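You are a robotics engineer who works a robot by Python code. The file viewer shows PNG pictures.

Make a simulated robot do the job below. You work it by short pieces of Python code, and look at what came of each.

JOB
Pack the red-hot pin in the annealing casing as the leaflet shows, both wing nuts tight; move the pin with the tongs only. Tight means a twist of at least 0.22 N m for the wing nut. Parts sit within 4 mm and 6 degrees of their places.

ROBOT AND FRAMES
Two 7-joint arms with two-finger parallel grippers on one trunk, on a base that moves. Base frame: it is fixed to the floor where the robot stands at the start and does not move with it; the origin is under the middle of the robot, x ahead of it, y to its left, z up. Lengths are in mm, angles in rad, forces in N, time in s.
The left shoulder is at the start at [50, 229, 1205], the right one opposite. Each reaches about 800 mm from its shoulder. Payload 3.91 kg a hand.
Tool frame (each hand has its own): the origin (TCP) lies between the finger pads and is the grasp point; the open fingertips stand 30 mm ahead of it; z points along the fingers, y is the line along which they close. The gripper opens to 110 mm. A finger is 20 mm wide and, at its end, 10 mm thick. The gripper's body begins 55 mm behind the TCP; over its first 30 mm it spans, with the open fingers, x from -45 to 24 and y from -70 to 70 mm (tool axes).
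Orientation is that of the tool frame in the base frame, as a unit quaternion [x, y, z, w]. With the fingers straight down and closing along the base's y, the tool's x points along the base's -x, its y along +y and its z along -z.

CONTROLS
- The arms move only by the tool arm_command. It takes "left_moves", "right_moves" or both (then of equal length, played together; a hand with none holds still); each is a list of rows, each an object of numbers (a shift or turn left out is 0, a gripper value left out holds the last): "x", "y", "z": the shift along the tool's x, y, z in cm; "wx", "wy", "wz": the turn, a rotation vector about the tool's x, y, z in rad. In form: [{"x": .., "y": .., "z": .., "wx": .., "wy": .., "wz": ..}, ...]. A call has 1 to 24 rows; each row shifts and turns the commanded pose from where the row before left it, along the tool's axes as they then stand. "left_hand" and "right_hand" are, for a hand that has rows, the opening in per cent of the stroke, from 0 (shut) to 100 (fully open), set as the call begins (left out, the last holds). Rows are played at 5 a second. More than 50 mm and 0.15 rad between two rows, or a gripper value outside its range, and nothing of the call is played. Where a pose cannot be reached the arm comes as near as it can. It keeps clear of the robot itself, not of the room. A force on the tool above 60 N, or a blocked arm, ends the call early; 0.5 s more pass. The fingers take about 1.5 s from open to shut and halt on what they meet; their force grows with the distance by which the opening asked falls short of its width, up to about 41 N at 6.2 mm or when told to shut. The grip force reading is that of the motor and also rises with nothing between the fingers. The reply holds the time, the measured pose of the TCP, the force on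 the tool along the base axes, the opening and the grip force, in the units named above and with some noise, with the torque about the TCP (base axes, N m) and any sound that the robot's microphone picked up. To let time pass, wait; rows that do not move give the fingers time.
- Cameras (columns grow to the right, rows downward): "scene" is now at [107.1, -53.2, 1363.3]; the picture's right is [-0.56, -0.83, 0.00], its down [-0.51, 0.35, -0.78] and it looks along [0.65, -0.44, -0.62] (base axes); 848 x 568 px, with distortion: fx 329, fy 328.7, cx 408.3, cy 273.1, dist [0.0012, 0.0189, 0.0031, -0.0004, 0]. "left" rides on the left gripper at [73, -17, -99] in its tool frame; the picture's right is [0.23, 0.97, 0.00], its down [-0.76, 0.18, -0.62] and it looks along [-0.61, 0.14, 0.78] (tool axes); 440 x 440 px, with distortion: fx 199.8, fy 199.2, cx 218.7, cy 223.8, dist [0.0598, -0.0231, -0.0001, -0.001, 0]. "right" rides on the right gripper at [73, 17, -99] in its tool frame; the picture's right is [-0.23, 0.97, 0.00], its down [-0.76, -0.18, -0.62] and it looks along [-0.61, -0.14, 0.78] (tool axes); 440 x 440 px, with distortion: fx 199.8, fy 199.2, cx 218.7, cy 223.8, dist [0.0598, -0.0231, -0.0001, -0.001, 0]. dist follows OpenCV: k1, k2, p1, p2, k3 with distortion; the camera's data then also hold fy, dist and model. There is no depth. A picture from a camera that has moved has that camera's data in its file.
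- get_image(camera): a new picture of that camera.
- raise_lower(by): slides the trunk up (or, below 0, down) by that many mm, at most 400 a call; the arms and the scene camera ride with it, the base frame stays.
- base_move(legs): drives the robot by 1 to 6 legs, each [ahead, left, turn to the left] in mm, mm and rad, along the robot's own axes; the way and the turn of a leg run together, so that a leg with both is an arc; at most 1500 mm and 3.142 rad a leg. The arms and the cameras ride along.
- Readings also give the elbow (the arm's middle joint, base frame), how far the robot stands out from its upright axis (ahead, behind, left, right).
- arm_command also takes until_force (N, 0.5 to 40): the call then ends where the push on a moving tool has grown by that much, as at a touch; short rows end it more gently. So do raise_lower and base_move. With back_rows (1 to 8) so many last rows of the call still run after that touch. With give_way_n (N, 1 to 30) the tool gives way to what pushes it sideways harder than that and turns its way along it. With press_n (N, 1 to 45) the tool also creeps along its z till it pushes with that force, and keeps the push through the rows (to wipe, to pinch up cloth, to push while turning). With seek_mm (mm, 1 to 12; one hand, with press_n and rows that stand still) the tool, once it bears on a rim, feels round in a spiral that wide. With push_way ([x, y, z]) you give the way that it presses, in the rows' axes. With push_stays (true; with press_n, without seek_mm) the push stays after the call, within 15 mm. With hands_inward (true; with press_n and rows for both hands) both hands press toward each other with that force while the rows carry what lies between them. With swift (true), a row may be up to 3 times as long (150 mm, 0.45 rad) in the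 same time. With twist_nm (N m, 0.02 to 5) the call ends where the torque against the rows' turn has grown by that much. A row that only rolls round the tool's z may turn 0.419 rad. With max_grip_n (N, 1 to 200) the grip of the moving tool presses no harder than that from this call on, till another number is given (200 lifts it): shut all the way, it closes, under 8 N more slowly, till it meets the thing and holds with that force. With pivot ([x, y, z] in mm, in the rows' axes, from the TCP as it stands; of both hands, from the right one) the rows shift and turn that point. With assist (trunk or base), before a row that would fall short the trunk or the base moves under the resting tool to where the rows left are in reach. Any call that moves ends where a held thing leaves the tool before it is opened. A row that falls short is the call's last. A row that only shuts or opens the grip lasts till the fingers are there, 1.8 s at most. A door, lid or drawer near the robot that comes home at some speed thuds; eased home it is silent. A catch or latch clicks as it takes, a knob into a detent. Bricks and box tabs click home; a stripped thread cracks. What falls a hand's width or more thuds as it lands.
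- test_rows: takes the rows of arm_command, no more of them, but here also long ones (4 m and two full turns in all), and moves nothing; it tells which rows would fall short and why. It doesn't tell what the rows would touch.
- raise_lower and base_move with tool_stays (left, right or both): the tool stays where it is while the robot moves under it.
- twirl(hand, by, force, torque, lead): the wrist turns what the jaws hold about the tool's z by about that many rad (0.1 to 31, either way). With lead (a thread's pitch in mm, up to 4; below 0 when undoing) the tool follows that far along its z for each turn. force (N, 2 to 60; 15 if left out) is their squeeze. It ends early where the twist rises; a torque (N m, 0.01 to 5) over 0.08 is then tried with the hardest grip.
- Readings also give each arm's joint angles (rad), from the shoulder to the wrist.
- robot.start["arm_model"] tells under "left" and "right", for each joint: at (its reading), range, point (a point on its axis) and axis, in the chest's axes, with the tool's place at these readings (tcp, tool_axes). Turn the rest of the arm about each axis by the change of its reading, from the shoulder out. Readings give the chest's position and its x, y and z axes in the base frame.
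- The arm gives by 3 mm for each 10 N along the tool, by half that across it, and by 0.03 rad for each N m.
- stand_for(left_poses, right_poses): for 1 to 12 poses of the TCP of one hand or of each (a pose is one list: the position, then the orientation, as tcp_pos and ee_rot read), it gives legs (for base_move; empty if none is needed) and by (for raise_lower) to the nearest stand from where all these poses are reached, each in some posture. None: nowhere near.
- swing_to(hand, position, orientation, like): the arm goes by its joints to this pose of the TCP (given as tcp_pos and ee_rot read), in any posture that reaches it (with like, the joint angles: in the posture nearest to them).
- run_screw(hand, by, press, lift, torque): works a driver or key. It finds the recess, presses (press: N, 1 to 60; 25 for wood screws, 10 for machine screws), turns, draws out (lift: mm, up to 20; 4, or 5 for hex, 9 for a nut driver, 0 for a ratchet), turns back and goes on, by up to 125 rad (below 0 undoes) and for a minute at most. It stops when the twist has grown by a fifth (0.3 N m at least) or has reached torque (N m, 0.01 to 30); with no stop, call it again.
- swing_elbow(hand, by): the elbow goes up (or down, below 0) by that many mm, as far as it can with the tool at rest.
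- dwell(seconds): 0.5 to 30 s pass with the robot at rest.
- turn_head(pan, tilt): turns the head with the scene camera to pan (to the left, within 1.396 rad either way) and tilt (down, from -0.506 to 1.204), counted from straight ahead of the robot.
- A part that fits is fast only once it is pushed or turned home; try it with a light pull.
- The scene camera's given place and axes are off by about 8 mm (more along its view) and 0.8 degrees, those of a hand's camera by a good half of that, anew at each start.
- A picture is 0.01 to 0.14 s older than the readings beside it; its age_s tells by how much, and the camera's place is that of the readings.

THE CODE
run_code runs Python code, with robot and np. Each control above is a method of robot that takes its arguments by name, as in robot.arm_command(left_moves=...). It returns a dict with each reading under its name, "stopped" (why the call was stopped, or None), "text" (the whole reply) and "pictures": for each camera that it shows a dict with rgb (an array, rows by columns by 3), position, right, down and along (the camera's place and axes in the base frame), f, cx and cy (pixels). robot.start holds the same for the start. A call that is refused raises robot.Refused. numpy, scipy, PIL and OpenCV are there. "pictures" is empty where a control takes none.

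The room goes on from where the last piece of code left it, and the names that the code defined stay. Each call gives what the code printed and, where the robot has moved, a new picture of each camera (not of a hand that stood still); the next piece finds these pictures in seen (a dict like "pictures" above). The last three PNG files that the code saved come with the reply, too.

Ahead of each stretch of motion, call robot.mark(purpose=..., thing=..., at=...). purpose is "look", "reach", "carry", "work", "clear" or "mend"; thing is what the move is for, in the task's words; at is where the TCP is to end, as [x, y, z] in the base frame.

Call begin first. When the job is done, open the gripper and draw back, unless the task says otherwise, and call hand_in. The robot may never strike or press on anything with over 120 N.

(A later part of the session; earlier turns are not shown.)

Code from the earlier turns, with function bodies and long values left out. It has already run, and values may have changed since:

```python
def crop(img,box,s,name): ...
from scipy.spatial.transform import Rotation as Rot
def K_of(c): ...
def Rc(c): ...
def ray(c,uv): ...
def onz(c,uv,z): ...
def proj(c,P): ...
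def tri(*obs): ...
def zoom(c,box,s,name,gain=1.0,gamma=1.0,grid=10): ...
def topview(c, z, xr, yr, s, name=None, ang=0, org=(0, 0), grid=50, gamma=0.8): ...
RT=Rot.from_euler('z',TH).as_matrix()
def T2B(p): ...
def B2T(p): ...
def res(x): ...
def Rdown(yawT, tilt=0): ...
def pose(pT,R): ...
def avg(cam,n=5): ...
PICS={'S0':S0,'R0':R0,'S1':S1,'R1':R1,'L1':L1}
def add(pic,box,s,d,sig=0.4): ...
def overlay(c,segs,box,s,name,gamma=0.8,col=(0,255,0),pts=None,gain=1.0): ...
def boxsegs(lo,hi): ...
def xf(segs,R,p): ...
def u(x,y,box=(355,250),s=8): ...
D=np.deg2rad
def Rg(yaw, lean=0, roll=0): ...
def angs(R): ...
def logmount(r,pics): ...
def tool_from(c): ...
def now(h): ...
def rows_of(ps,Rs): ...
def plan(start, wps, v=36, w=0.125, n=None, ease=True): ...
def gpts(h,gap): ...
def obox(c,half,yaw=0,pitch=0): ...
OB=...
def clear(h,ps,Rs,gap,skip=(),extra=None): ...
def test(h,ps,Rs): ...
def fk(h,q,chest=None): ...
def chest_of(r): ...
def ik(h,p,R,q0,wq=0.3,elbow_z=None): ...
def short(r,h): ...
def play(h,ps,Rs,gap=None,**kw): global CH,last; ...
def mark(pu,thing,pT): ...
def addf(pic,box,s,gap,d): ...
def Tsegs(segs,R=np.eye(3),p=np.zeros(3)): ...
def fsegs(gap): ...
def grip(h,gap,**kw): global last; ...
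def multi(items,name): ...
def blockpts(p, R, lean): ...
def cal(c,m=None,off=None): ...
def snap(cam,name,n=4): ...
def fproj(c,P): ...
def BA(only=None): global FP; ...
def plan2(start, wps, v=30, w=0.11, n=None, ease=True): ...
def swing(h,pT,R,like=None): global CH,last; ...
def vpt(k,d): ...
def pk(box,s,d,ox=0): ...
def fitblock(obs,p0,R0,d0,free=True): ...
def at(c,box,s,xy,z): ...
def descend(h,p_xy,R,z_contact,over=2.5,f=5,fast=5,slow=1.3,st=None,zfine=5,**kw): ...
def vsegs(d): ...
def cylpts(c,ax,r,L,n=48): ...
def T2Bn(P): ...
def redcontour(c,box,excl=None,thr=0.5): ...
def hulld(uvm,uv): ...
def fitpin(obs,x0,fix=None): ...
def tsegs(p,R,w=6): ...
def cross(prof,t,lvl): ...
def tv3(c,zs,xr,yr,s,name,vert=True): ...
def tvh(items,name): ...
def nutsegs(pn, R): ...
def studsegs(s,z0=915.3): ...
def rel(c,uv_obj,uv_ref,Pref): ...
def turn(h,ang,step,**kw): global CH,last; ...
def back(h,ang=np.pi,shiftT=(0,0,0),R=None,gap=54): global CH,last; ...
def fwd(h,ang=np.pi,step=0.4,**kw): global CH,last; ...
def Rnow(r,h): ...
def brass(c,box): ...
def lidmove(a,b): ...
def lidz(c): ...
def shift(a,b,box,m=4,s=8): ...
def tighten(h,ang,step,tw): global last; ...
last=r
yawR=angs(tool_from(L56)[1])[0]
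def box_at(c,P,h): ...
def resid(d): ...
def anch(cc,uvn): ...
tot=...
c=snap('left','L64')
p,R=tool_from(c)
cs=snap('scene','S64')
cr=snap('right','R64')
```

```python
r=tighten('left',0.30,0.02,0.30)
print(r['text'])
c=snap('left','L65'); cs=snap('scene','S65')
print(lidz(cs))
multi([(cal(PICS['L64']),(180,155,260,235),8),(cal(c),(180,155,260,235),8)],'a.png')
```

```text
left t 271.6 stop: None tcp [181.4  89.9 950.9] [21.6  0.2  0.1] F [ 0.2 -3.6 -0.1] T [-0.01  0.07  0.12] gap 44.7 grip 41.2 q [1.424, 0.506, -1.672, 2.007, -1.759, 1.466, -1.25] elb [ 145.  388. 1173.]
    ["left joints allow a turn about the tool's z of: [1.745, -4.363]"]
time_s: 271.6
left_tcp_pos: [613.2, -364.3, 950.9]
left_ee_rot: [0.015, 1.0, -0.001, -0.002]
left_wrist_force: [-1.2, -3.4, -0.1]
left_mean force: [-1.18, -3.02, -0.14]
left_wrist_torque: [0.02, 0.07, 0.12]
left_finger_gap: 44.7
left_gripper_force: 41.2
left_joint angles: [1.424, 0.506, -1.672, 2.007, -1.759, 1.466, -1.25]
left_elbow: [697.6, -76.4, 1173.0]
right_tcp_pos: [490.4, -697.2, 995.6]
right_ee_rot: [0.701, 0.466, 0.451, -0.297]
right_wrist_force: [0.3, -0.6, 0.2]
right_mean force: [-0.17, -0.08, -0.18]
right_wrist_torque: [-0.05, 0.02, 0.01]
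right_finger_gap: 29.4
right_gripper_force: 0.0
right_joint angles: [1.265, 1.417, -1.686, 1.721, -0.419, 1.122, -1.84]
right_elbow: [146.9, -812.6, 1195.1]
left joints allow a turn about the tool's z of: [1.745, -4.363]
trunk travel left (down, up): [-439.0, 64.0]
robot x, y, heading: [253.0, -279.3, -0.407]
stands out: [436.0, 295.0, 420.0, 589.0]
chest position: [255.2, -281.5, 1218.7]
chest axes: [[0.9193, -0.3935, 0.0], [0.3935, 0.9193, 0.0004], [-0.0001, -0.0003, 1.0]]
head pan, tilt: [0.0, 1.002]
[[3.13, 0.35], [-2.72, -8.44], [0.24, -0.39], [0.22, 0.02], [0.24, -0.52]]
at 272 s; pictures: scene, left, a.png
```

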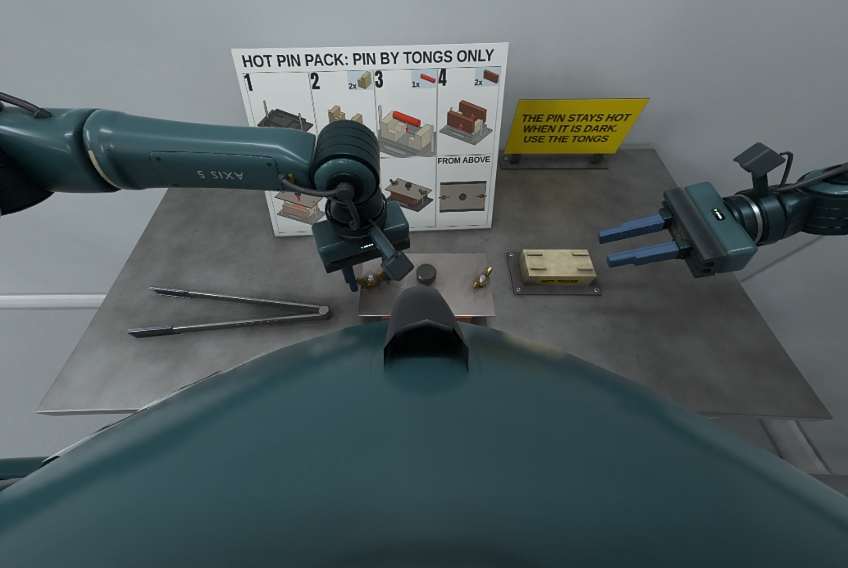

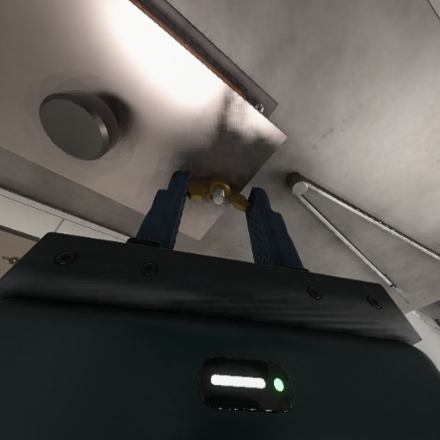

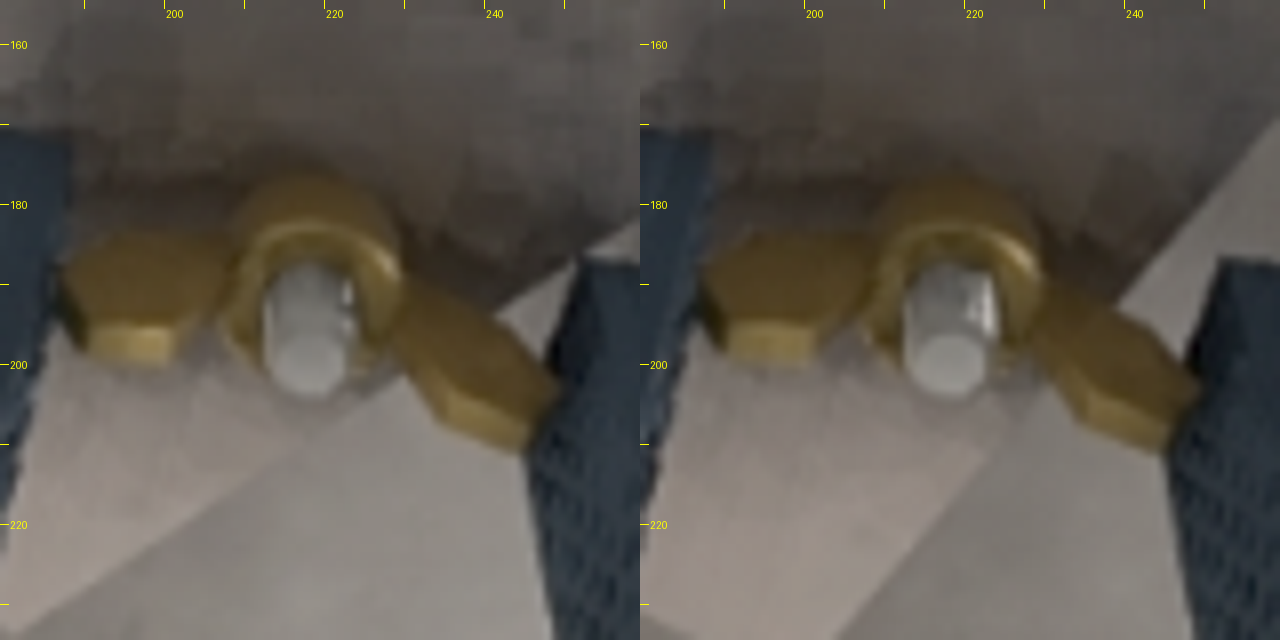

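```python
g=robot.get_image(camera='left'); print([k for k in g])
def tq(h='left',n=12):
    if h+'_wrist_torque' not in robot.get_image(camera=h): return None
    T=np.array([robot.get_image(camera=h)[h+'_wrist_torque'] for i in range(n)]); return (RT.T@T.mean(0)).round(3),T.std(0).round(3)
print(tq())
r=tighten('left',0.60,0.03,0.20)
print(tq())
c=snap('left','L66'); cs=snap('scene','S66')
multi([(cal(PICS['L65']),(180,155,260,235),8),(cal(c),(180,155,260,235),8)],'a.png')
```

```text
['stopped', 'text', 'taken', 'pictures']
None
left t 276.7 stop: None tcp [182.2  89.7 951.5] [-12.8   0.1   0.1] F [-0.3 -3.4 -0.5] T [-0.04  0.    0.17] gap 44.7 grip 41.2 q [1.449, 0.501, -1.7, 2.005, -1.745, 1.445, -1.847] elb [ 149.  384. 1180.]
    ["left joints allow a turn about the tool's z of: [1.047, -5.061]"]
None
at 277 s; pictures: scene, left, a.png
```

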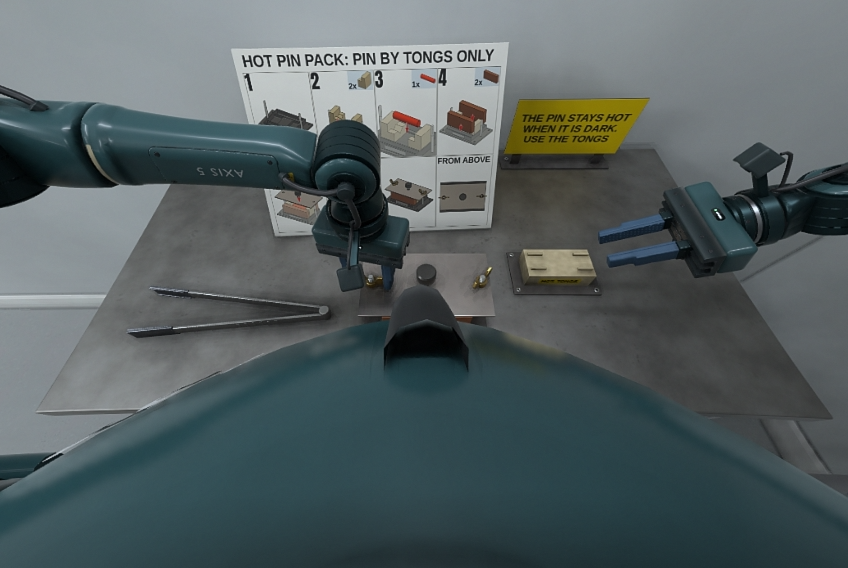

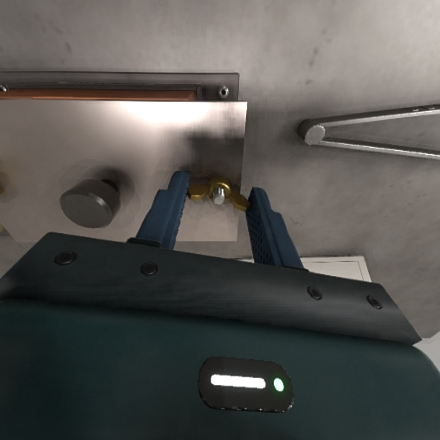

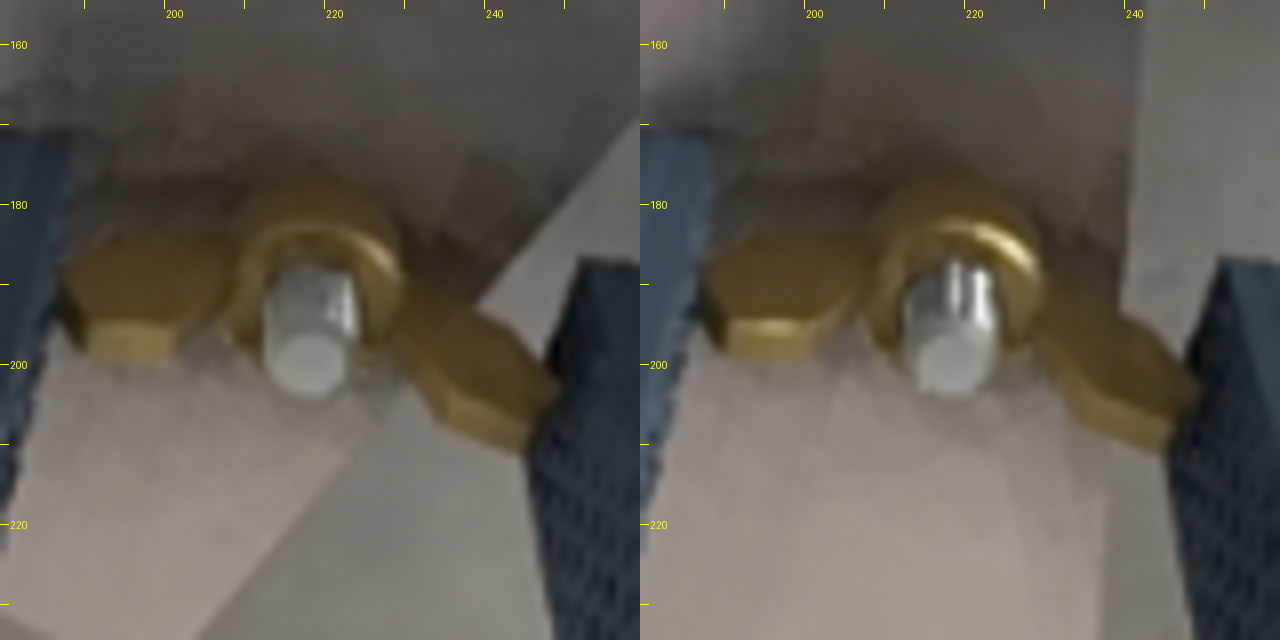

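```python
r=tighten('left',1.0,0.05,0.18)
c=snap('left','L67'); cs=snap('scene','S67'); cr=snap('right','R67')
multi([(cal(PICS['L66']),(180,155,260,235),8),(cal(c),(180,155,260,235),8)],'a.png')
multi([(cal(PICS['R64']),(150,40,290,180),6),(cal(cr),(150,40,290,180),6)],'b.png')
```

```text
left t 280.3 stop: stopped in row 7 (left hand): the torque grew by the amount asked; the commanded pose is now the measured one tcp [182.   89.6 951.5] [-30.3   0.1   0.2] F [ 0.4 -0.2  0.7] T [ 0.11 -0.02 -0.21] gap 44.7 grip 40.8 q [1.461, 0.499, -1.712, 2.007, -1.742, 1.433, -2.147] elb [ 148.  384. 1185.]
    ["left joints allow a turn about the tool's z of: [0.873, -5.236]", 'stopped in row 7 (left hand): the torque grew by the amount asked; the commanded pose is now the measured one']
at 280 s; pictures: scene, left, a.png, b.png
```

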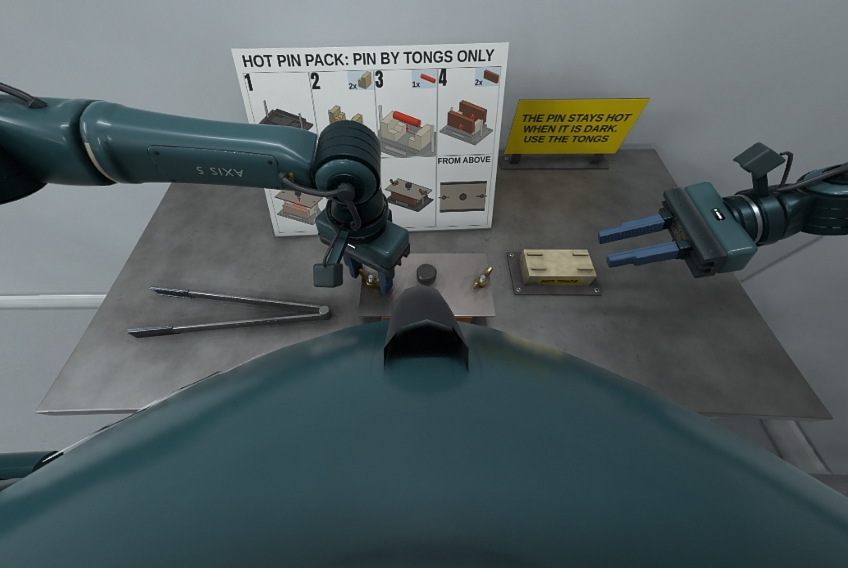

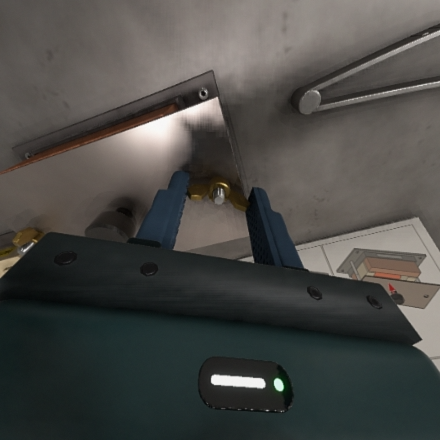

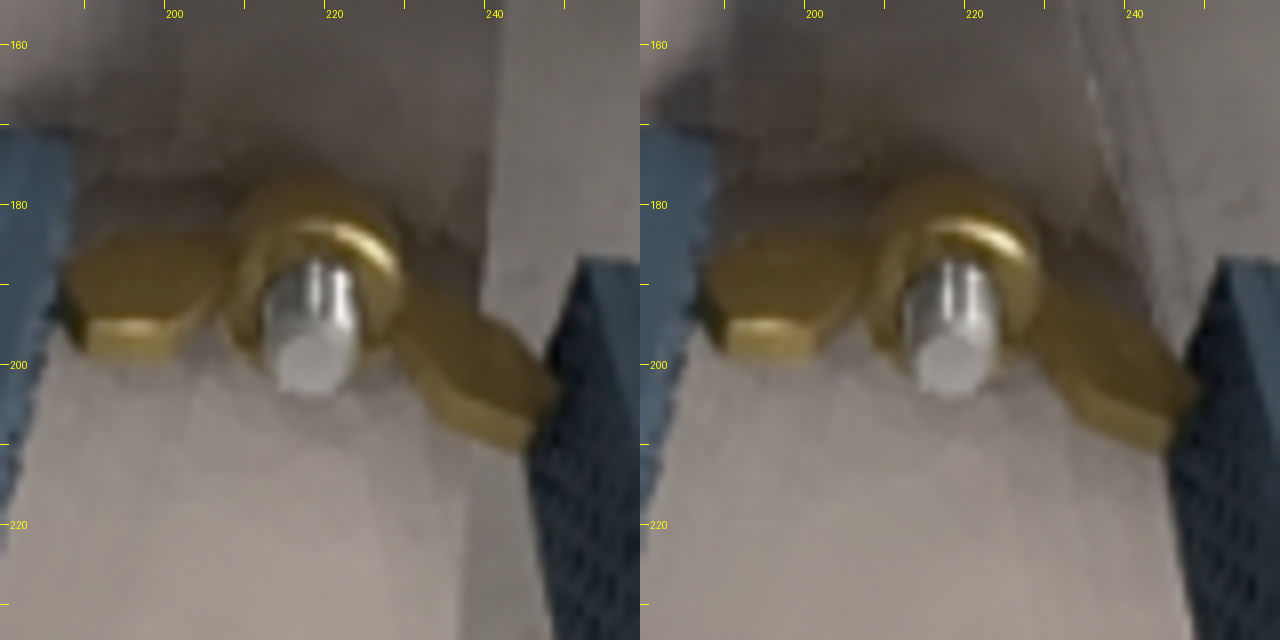

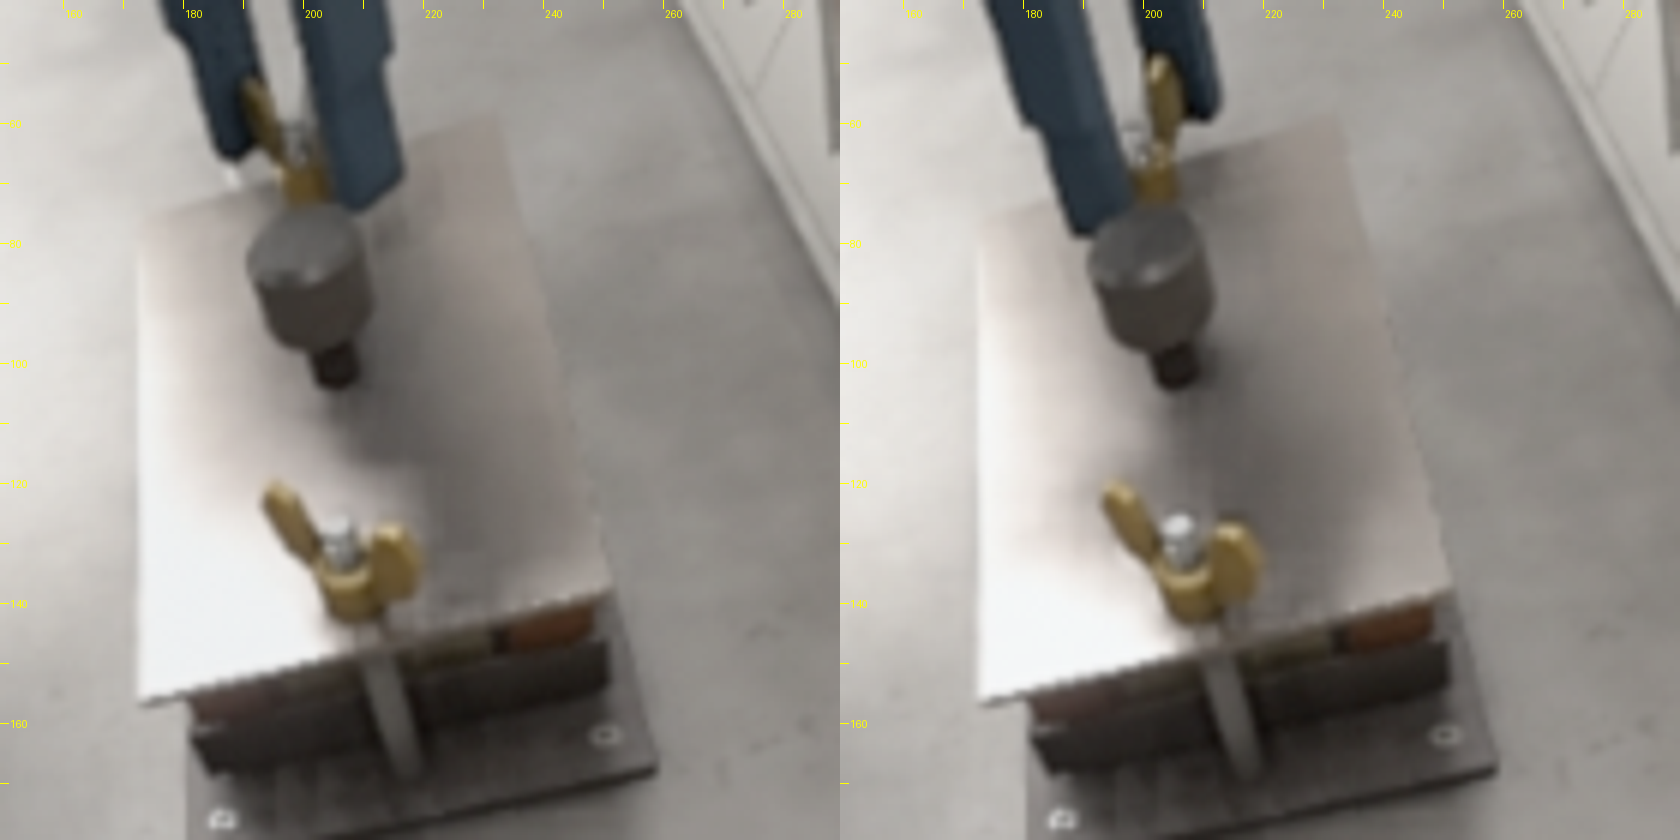

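```python
r=tighten('left',0.16,0.04,0.7)
r=robot.dwell(seconds=0.5); short(r,'left')
c=snap('left','L68')
multi([(cal(PICS['L67']),(180,155,260,235),8),(cal(c),(180,155,260,235),8)],'a.png')
```

```text
left t 282.5 stop: None tcp [182.   89.6 951.5] [-38.3  -0.1   0.1] F [0.2 1.4 0.1] T [-0.02  0.05  0.21] gap 44.7 grip 41.1 q [1.466, 0.499, -1.717, 2.007, -1.738, 1.428, -2.286] elb [ 148.  388. 1187.]
    ["left joints allow a turn about the tool's z of: [0.698, -5.411]"]
left t 283.0 stop: None tcp [182.   89.6 951.5] [-38.4  -0.2   0.3] F [-0.5 -0.6 -0.2] T [ 0.02 -0.11  0.27] gap 44.7 grip 40.5 q [1.466, 0.499, -1.717, 2.007, -1.738, 1.428, -2.288] elb [ 148.  388. 1187.]
at 283 s; pictures: scene, left, a.png
```

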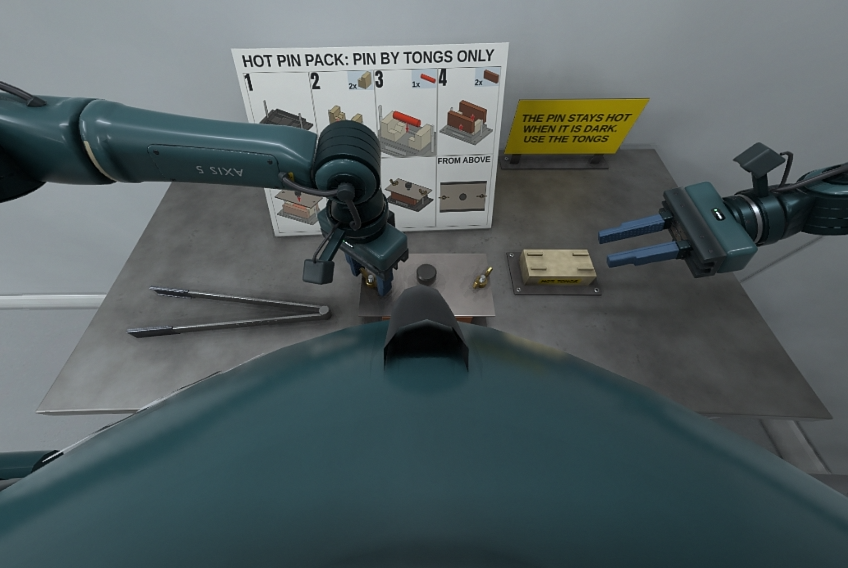

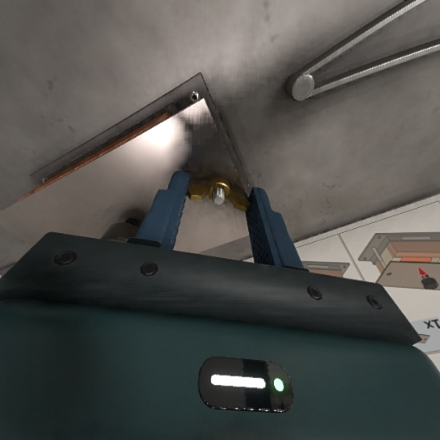

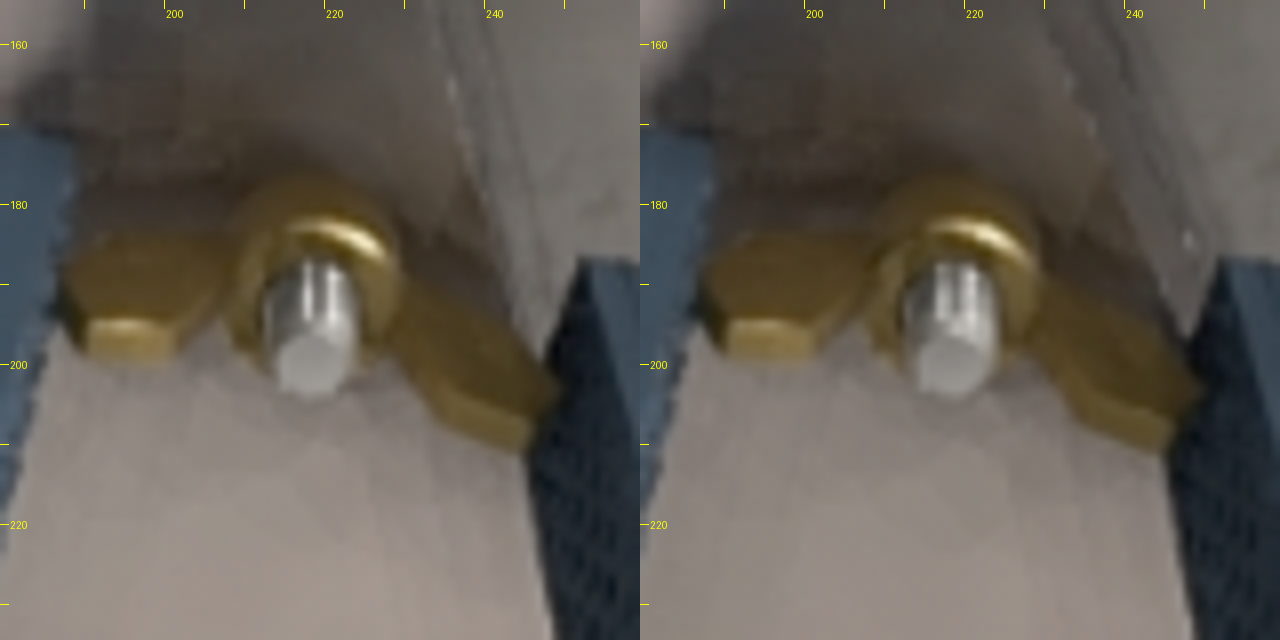

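```python
r=tighten('left',0.65,0.065,0.35)
r=robot.dwell(seconds=0.5); short(r,'left')
c=snap('left','L69'); p,R=tool_from(c); print(p.round(1),angs(R).round(1))
cr=snap('right','R69')
multi([(cal(PICS['L68']),(180,155,260,235),8),(cal(c),(180,155,260,235),8)],'a.png')
multi([(cal(PICS['R64']),(150,40,290,180),6),(cal(cr),(150,40,290,180),6)],'b.png')
```

```text
left t 285.8 stop: stopped in row 6 (left hand): the torque grew by the amount asked; the commanded pose is now the measured one tcp [181.9  89.4 951.4] [-56.   -0.1   0.2] F [0.1 0.6 1.1] T [ 0.06 -0.2  -0.12] gap 44.7 grip 40.7 q [1.477, 0.497, -1.73, 2.005, -1.731, 1.419, -2.592] elb [ 150.  382. 1191.]
    ["left joints allow a turn about the tool's z of: [0.349, -5.76]", 'stopped in row 6 (left hand): the torque grew by the amount asked; the commanded pose is now the measured one']
left t 286.3 stop: None tcp [181.9  89.4 951.4] [-55.8  -0.1   0.2] F [ 0.2  0.4 -0.1] T [-0.    0.09 -0.39] gap 44.7 grip 40.8 q [1.477, 0.497, -1.73, 2.005, -1.731, 1.419, -2.59] elb [ 150.  382. 1191.]
[181.4  88.7 951. ] [-55.7  -0.1   0.2]
at 286 s; pictures: scene, left, a.png, b.png
```

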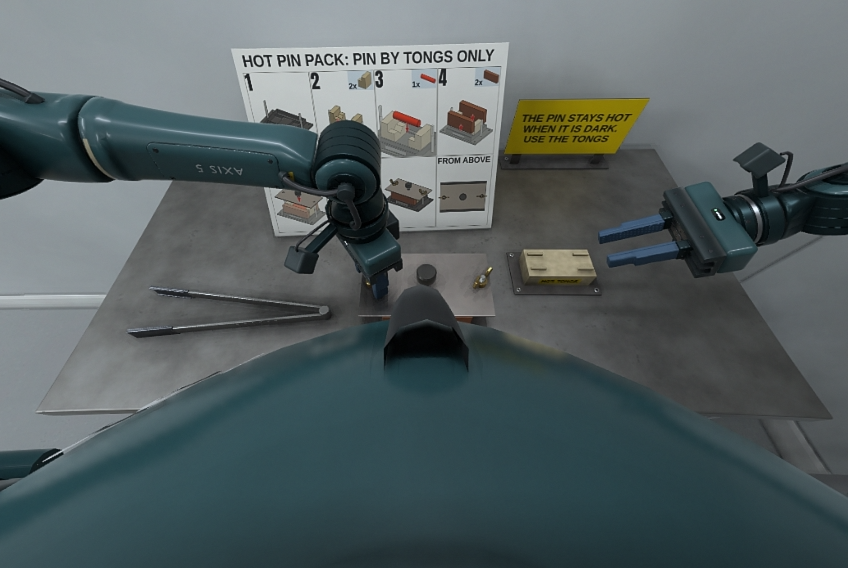

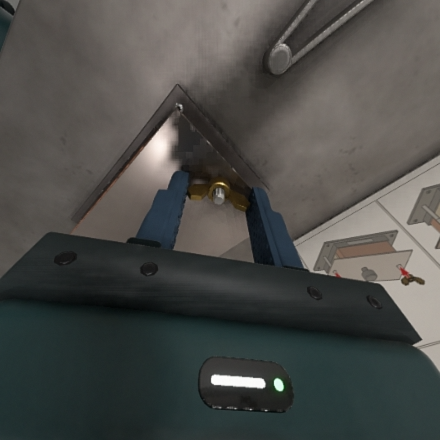

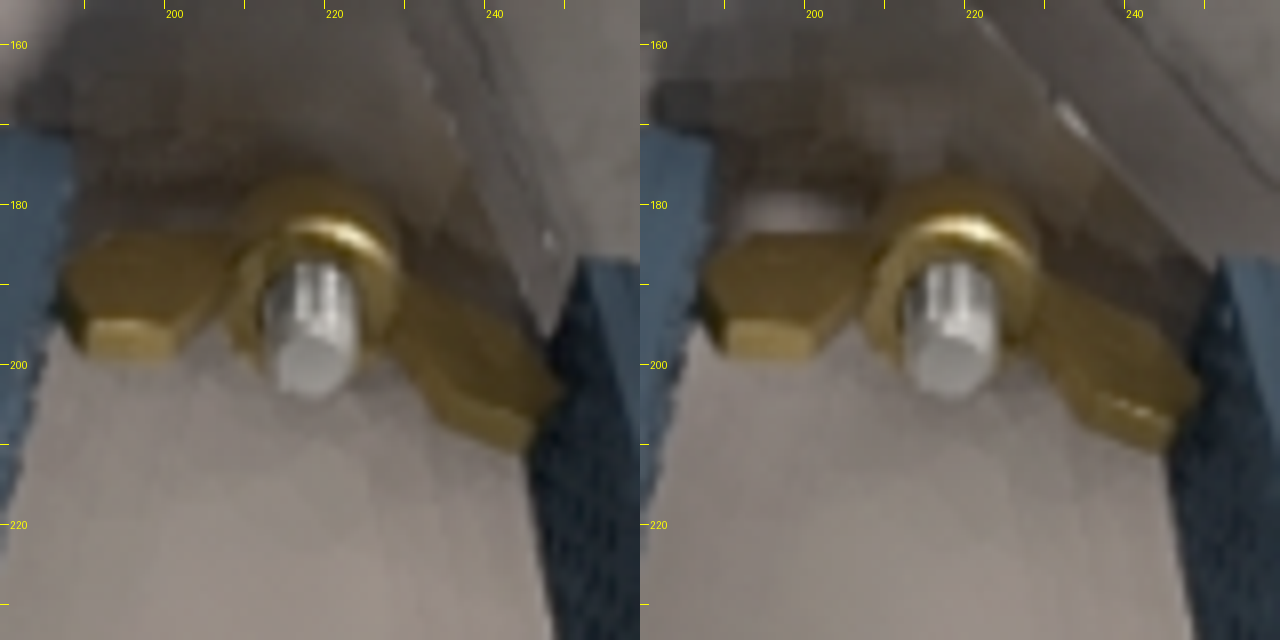

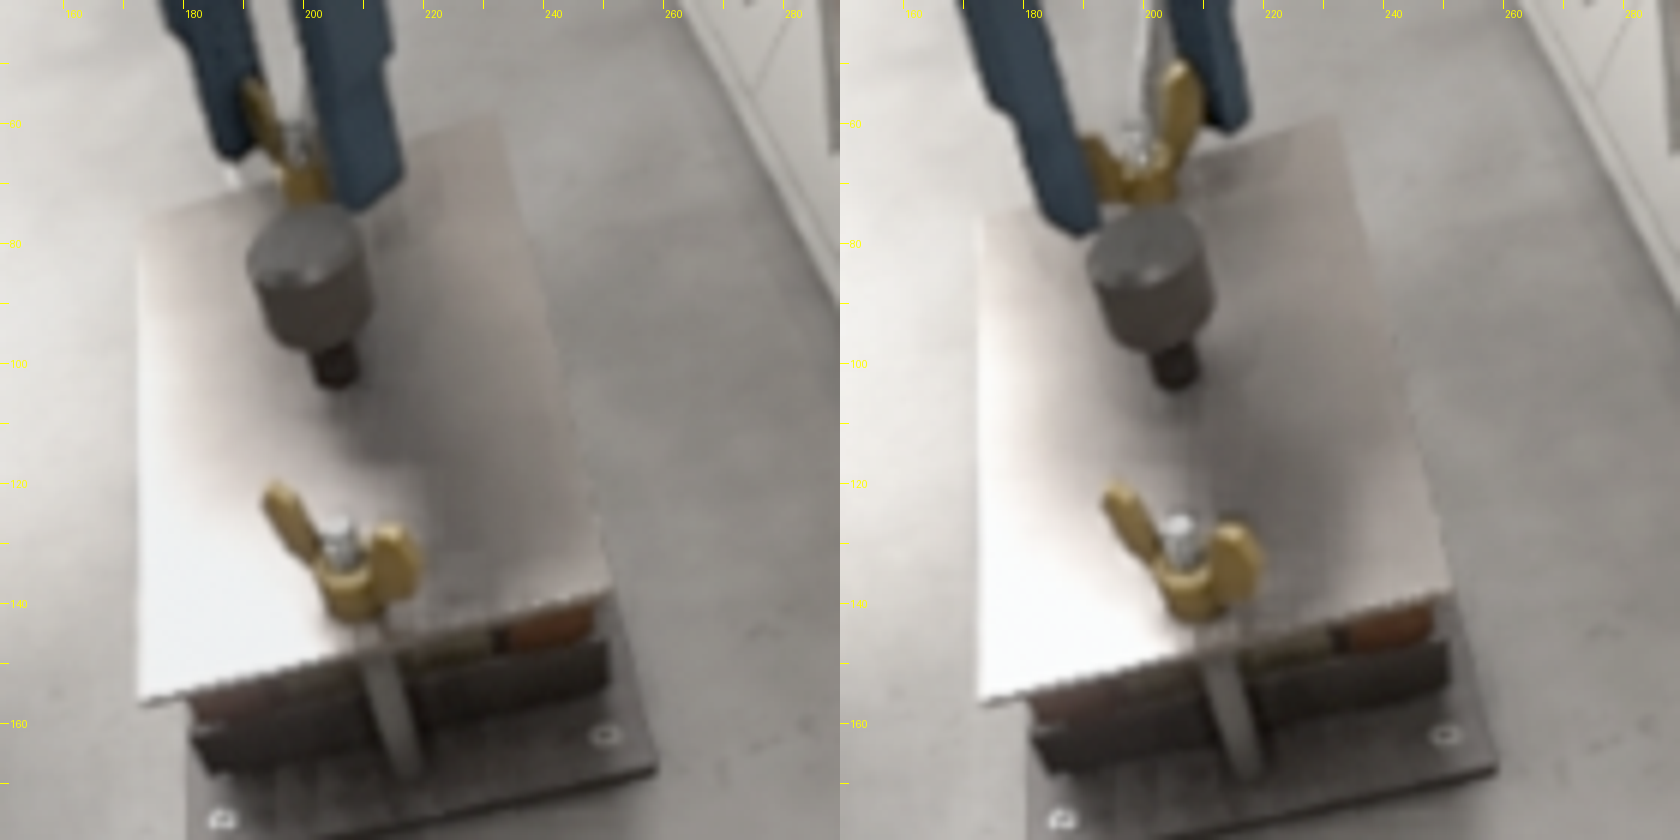

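```python
r=tighten('left',0.12,0.02,1.1)
T=[r['left_wrist_torque'][2]]
for i in range(3):
    r=robot.dwell(seconds=0.5); short(r,'left'); T.append(r['left_wrist_torque'][2])
print(T,np.mean(T))
```

```text
left t 288.9 stop: None tcp [181.9  89.2 951.4] [-61.2  -0.1   0.3] F [-0.7 -0.5  1.3] T [ 0.04 -0.02  0.53] gap 44.7 grip 41.0 q [1.48, 0.496, -1.733, 2.004, -1.728, 1.415, -2.686] elb [ 150.  385. 1189.]
    ["left joints allow a turn about the tool's z of: [0.175, -5.934]"]
left t 289.4 stop: None tcp [181.9  89.2 951.4] [-61.4  -0.1   0.2] F [ 0.1 -1.3 -0.7] T [-0.03  0.04  0.57] gap 44.7 grip 40.9 q [1.48, 0.496, -1.733, 2.004, -1.728, 1.415, -2.69] elb [ 150.  385. 1189.]
left t 289.9 stop: None tcp [181.9  89.2 951.4] [-61.6  -0.1   0.3] F [-0.  -0.2  0.1] T [-0.21  0.42  0.25] gap 44.7 grip 40.8 q [1.48, 0.496, -1.733, 2.004, -1.728, 1.415, -2.691] elb [ 150.  385. 1189.]
left t 290.4 stop: None tcp [181.9  89.2 951.4] [-61.6  -0.1   0.3] F [ 0.4 -0.   0. ] T [-0.14  0.38  0.12] gap 44.7 grip 40.7 q [1.48, 0.496, -1.733, 2.004, -1.728, 1.415, -2.693] elb [ 150.  385. 1189.]
[0.53, 0.57, 0.25, 0.12] 0.36750000000000005
at 290 s; pictures: scene, left
```

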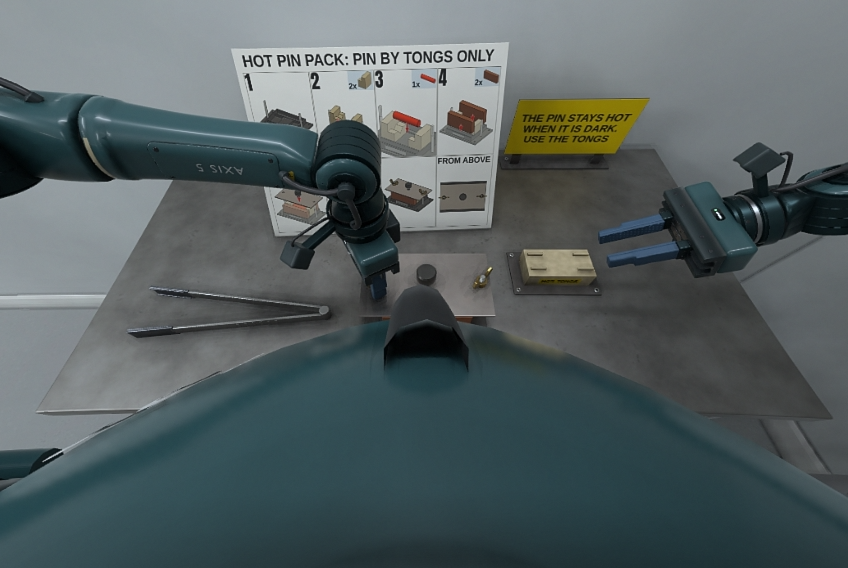

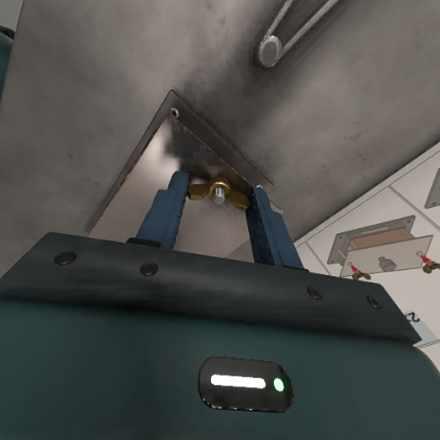

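```python
c=snap('left','L70'); st=tool_from(c); print(st[0].round(1),angs(st[1]).round(1))
OB['nutL']=(np.array([181.7,89.3,927.]),np.array([4.,23.,12.]),Rot.from_euler('z',D(-61.6)).as_matrix())
pRt=np.array([182.6,-78.6,951.5])
st=(np.array([181.9,89.2,951.4]),st[1])
wps=[(np.array([181.9,89.2,974.]),-56,0),(np.array([182,62,990.]),-32,0),(np.array([182.3,5,994.]),0,0),(np.array([182.6,-56,989.]),34,0),(np.array([182.6,-78.6,974.]),yawR,0)]
ps,Rs=plan(st,wps,v=26,w=0.13)
print(len(ps))
for i in range(0,len(ps)-1): print(i,ps[i+1].round(),angs(Rs[i+1]).round(),clear('left',ps[i:i+2],Rs[i:i+2],58,skip=('V1','V2','brick1','brick2','pin','rim')))
print(test('left',ps,Rs))
```

```text
[180.9  88.3 951. ] [-61.6  -0.1   0.3]
18
0 [182.  89. 966.] [-59.  -0.   0.] {'studL': 24.3, 'lid': 13.2, 'nutL': 7.7}
1 [182.  88. 979.] [-52.  -0.  -0.] {'studL': 24.5, 'knob': 36.3, 'lid': 27.3, 'nutL': 8.3}
2 [182.  80. 985.] [-44.  -0.  -0.] {'studL': 25.1, 'knob': 26.5, 'lid': 36.7, 'nutL': 14.7}
3 [182.  70. 988.] [-37.  -0.  -0.] {'studL': 23.8, 'knob': 16.7, 'nutL': 18.0}
4 [182.  59. 990.] [-30.  -0.  -0.] {'studL': 24.0, 'knob': 13.4, 'nutL': 20.4}
5 [182.  48. 992.] [-23.  -0.  -0.] {'studL': 25.3, 'knob': 14.1, 'nutL': 22.1}
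6 [182.  35. 993.] [-16.  -0.  -0.] {'studL': 26.9, 'knob': 15.3, 'nutL': 23.8}
7 [182.  22. 994.] [-9. -0. -0.] {'studL': 33.0, 'knob': 16.3, 'nutL': 27.9}
8 [182.   8. 994.] [-2. -0. -0.] {'knob': 17.2, 'nutR': 39.0, 'nutL': 34.4}
9 [182.  -5. 994.] [ 5. -0. -0.] {'studR': 39.9, 'knob': 17.1, 'nutR': 30.5}
10 [182. -18. 993.] [12. -0. -0.] {'studR': 30.9, 'knob': 16.3, 'nutR': 26.2}
11 [183. -31. 992.] [20. -0. -0.] {'studR': 26.3, 'knob': 15.3, 'nutR': 23.5}
12 [183. -44. 991.] [27. -0. -0.] {'studR': 24.8, 'knob': 13.8, 'nutR': 21.8}
13 [183. -56. 989.] [34. -0. -0.] {'studR': 23.6, 'knob': 13.1, 'nutR': 20.0}
14 [183. -66. 984.] [41. -0. -0.] {'studR': 23.1, 'knob': 17.6, 'lid': 38.8, 'nutR': 15.4}
15 [183. -75. 977.] [47. -0. -0.] {'studR': 24.3, 'knob': 27.0, 'lid': 32.0, 'nutR': 10.4}
16 [183. -79. 974.] [50. -0. -0.] {'studR': 25.6, 'knob': 34.8, 'lid': 28.5, 'nutR': 9.2}
every row is in reach
at 290 s; pictures: scene
```

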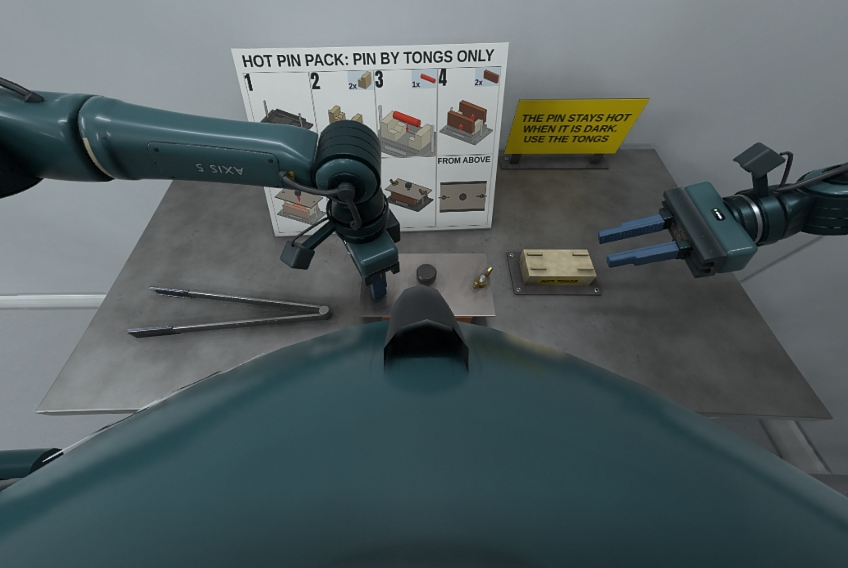

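```python
wps=[(np.array([181.9,89.2,974.]),-56,0),(np.array([182,62,990.]),-32,0),(np.array([182.3,5,994.]),0,0),(np.array([182.6,-56,989.]),34,0),(np.array([182.6,-78.6,972.]),yawR,0),(np.array([182.6,-78.6,962.]),yawR,0),(pRt,yawR,0)]
ps,Rs=plan(st,wps,v=24,w=0.13)
print(len(ps),clear('left',ps,Rs,58,skip=('V1','V2','brick1','brick2','pin','rim')))
mark('clear','wing nut',np.array([181.9,89.2,974.]))
r=grip('left',58)
mark('reach','wing nut',pRt)
r=play('left',ps,Rs)
c=snap('left','L71'); p,R=tool_from(c); print(p.round(1),angs(R).round(1))
cs=snap('scene','S71'); cr=snap('right','R71')
pn=p+R@np.array([0,0,36.]); Rn=R@np.diag([-1,1,-1])
multi([(cal(c),(165,150,275,240),7,nutsegs(pn,Rn)),(cal(c),(165,150,275,240),7)],'a.png')
multi([(cal(cr),(150,40,290,180),5),(cal(cs),(345,245,510,325),6)],'b.png')
```

```text
19 {'studL': 23.8, 'studR': 23.6, 'knob': 13.1, 'lid': 6.0, 'nutR': 7.7, 'nutL': 7.7}
left t 291.0 stop: None tcp [181.9  89.2 951.3] [-62.2  -0.1   0.4] F [ 1.3  0.  -0.3] T [ 0.02 -0.    0.05] gap 58.4 grip 0.1 q [1.48, 0.496, -1.733, 2.004, -1.726, 1.415, -2.702] elb [ 150.  385. 1189.]
    ["left joints allow a turn about the tool's z of: [0.175, -5.934]"]
left t 295.1 stop: None tcp [178.9 -78.4 951.5] [49.4 -0.2 -0.2] F [-0.4 -0.9 -0.3] T [-0.01 -0.02 -0.02] gap 58.4 grip 0.0 q [1.447, -0.045, -1.663, 1.566, -1.695, 1.487, -0.658] elb [ 174.  219. 1172.]
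    ["left joints allow a turn about the tool's z of: [2.269, -3.665]"]
[180.4 -78.2 950.9] [49.6 -0.1 -0.2]
at 295 s; pictures: scene, left, a.png, b.png
```

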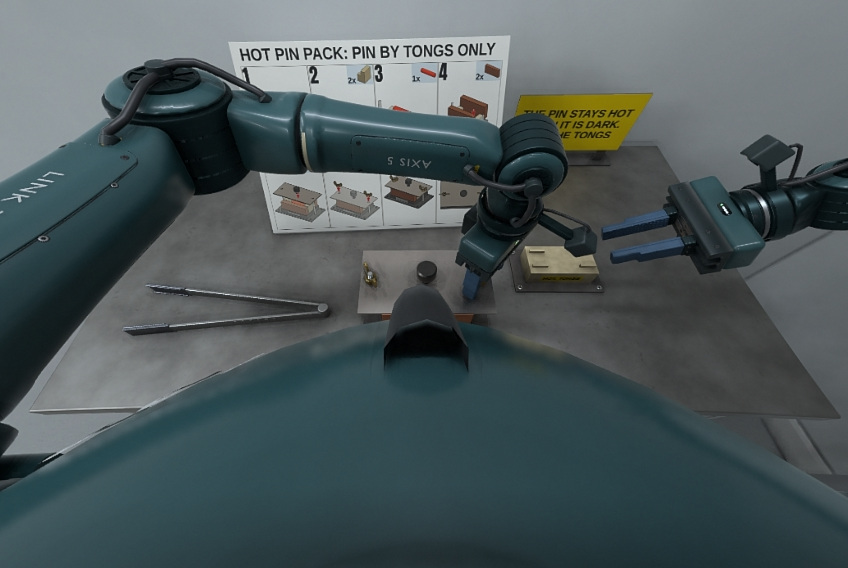

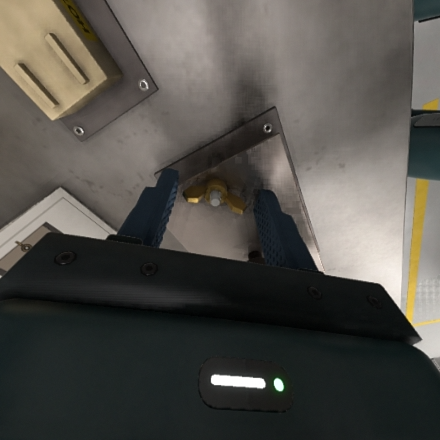

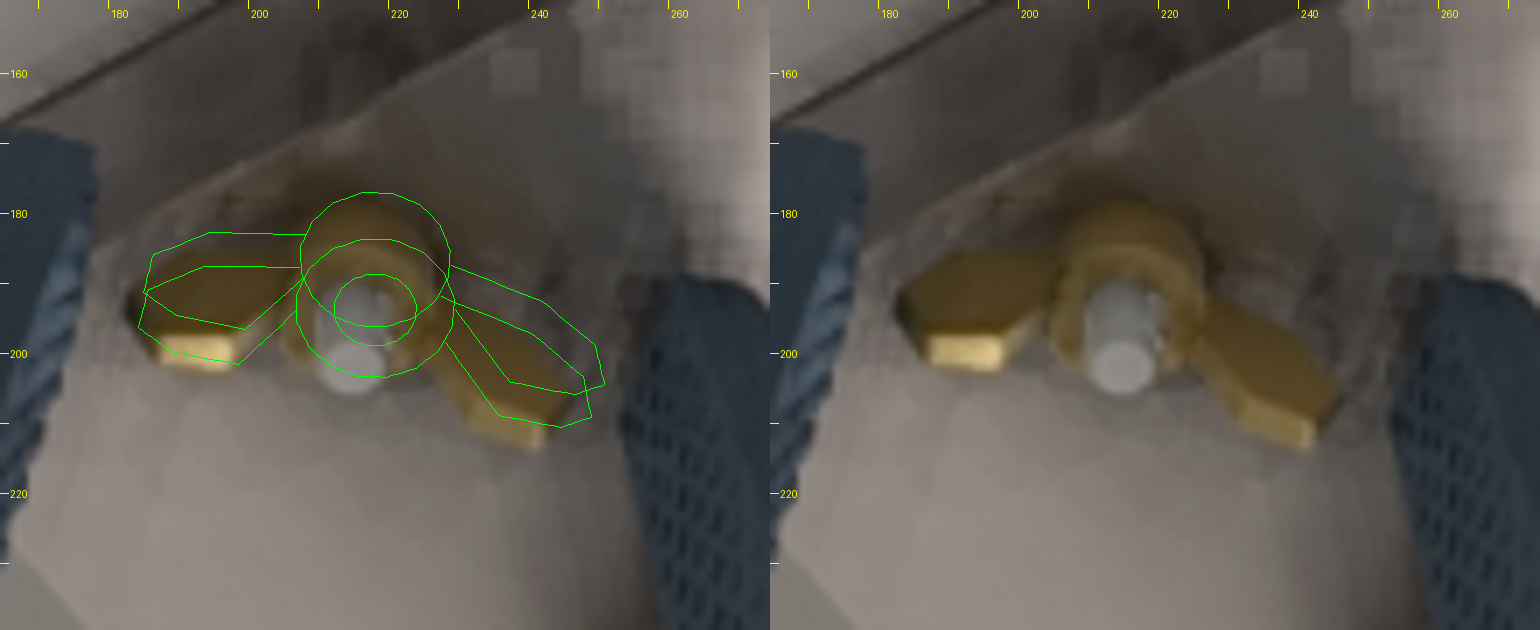

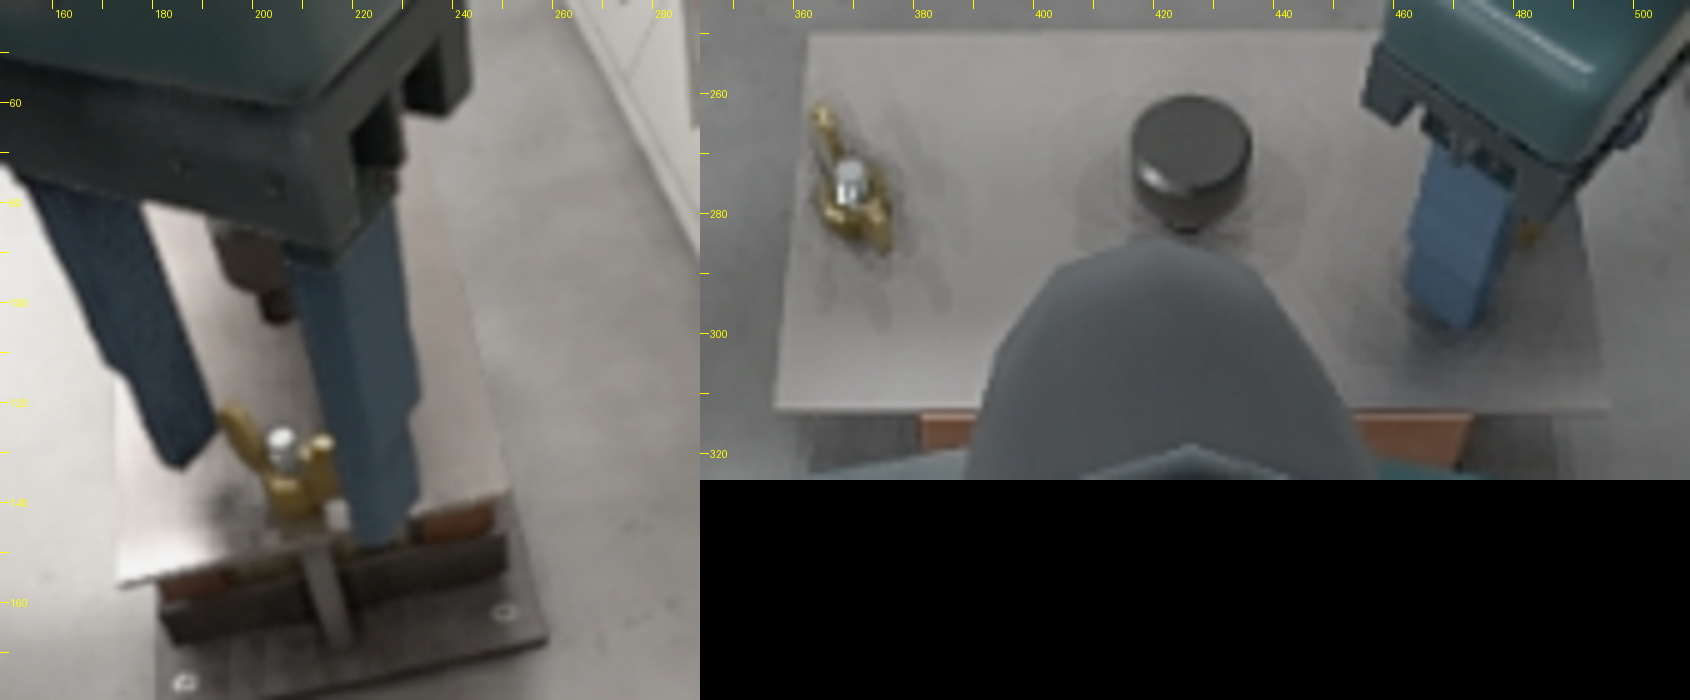

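```python
zt=p[2]-25.5
a=B2T(onz(cal(c),np.array([214.7,194.8]),zt)); b=B2T(onz(cal(c),np.array([218.0,193.3]),zt)); d=a-b; print(d.round(2))
dl=R.T@d/10
r=robot.arm_command(left_moves=[{'x':dl[0],'y':dl[1],'z':0.0}]); short(r,'left')
r=grip('left',0)
mark('work','wing nut',pRt)
r=tighten('left',1.2,0.08,0.45)
c=snap('left','L72'); 
multi([(cal(PICS['L71']),(180,155,260,235),8),(cal(c),(180,155,260,235),8)],'a.png')
```

```text
[2.7 0.  0. ]
left t 295.6 stop: None tcp [183.6 -78.9 950.8] [49.4 -0.2 -0.2] F [ 0.3 -0.6 -0.6] T [-0.02  0.01  0.01] gap 58.4 grip 0.1 q [1.447, -0.045, -1.663, 1.555, -1.693, 1.485, -0.668] elb [ 174.  219. 1172.]
    ["left joints allow a turn about the tool's z of: [2.269, -3.665]"]
left t 296.7 stop: None tcp [183.2 -78.7 950.9] [49.3 -0.2 -0.3] F [-3.2  2.9  0.6] T [-0.05 -0.1  -0.01] gap 44.4 grip 41.8 q [1.447, -0.047, -1.663, 1.552, -1.691, 1.487, -0.67] elb [ 178.  219. 1171.]
    ["left joints allow a turn about the tool's z of: [2.269, -3.665]"]
left t 298.4 stop: stopped in row 4 (left hand): the torque grew by the amount asked; the commanded pose is now the measured one tcp [183.3 -78.8 950.9] [36.1 -0.1 -0.2] F [0.1 1.2 0. ] T [-0.08 -0.04 -0.36] gap 44.4 grip 40.6 q [1.456, -0.047, -1.672, 1.555, -1.686, 1.48, -0.901] elb [ 176.  218. 1173.]
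    ["left joints allow a turn about the tool's z of: [2.094, -4.014]", 'stopped in row 4 (left hand): the torque grew by the amount asked; the commanded pose is now the measured one']
at 298 s; pictures: scene, left, a.png
```

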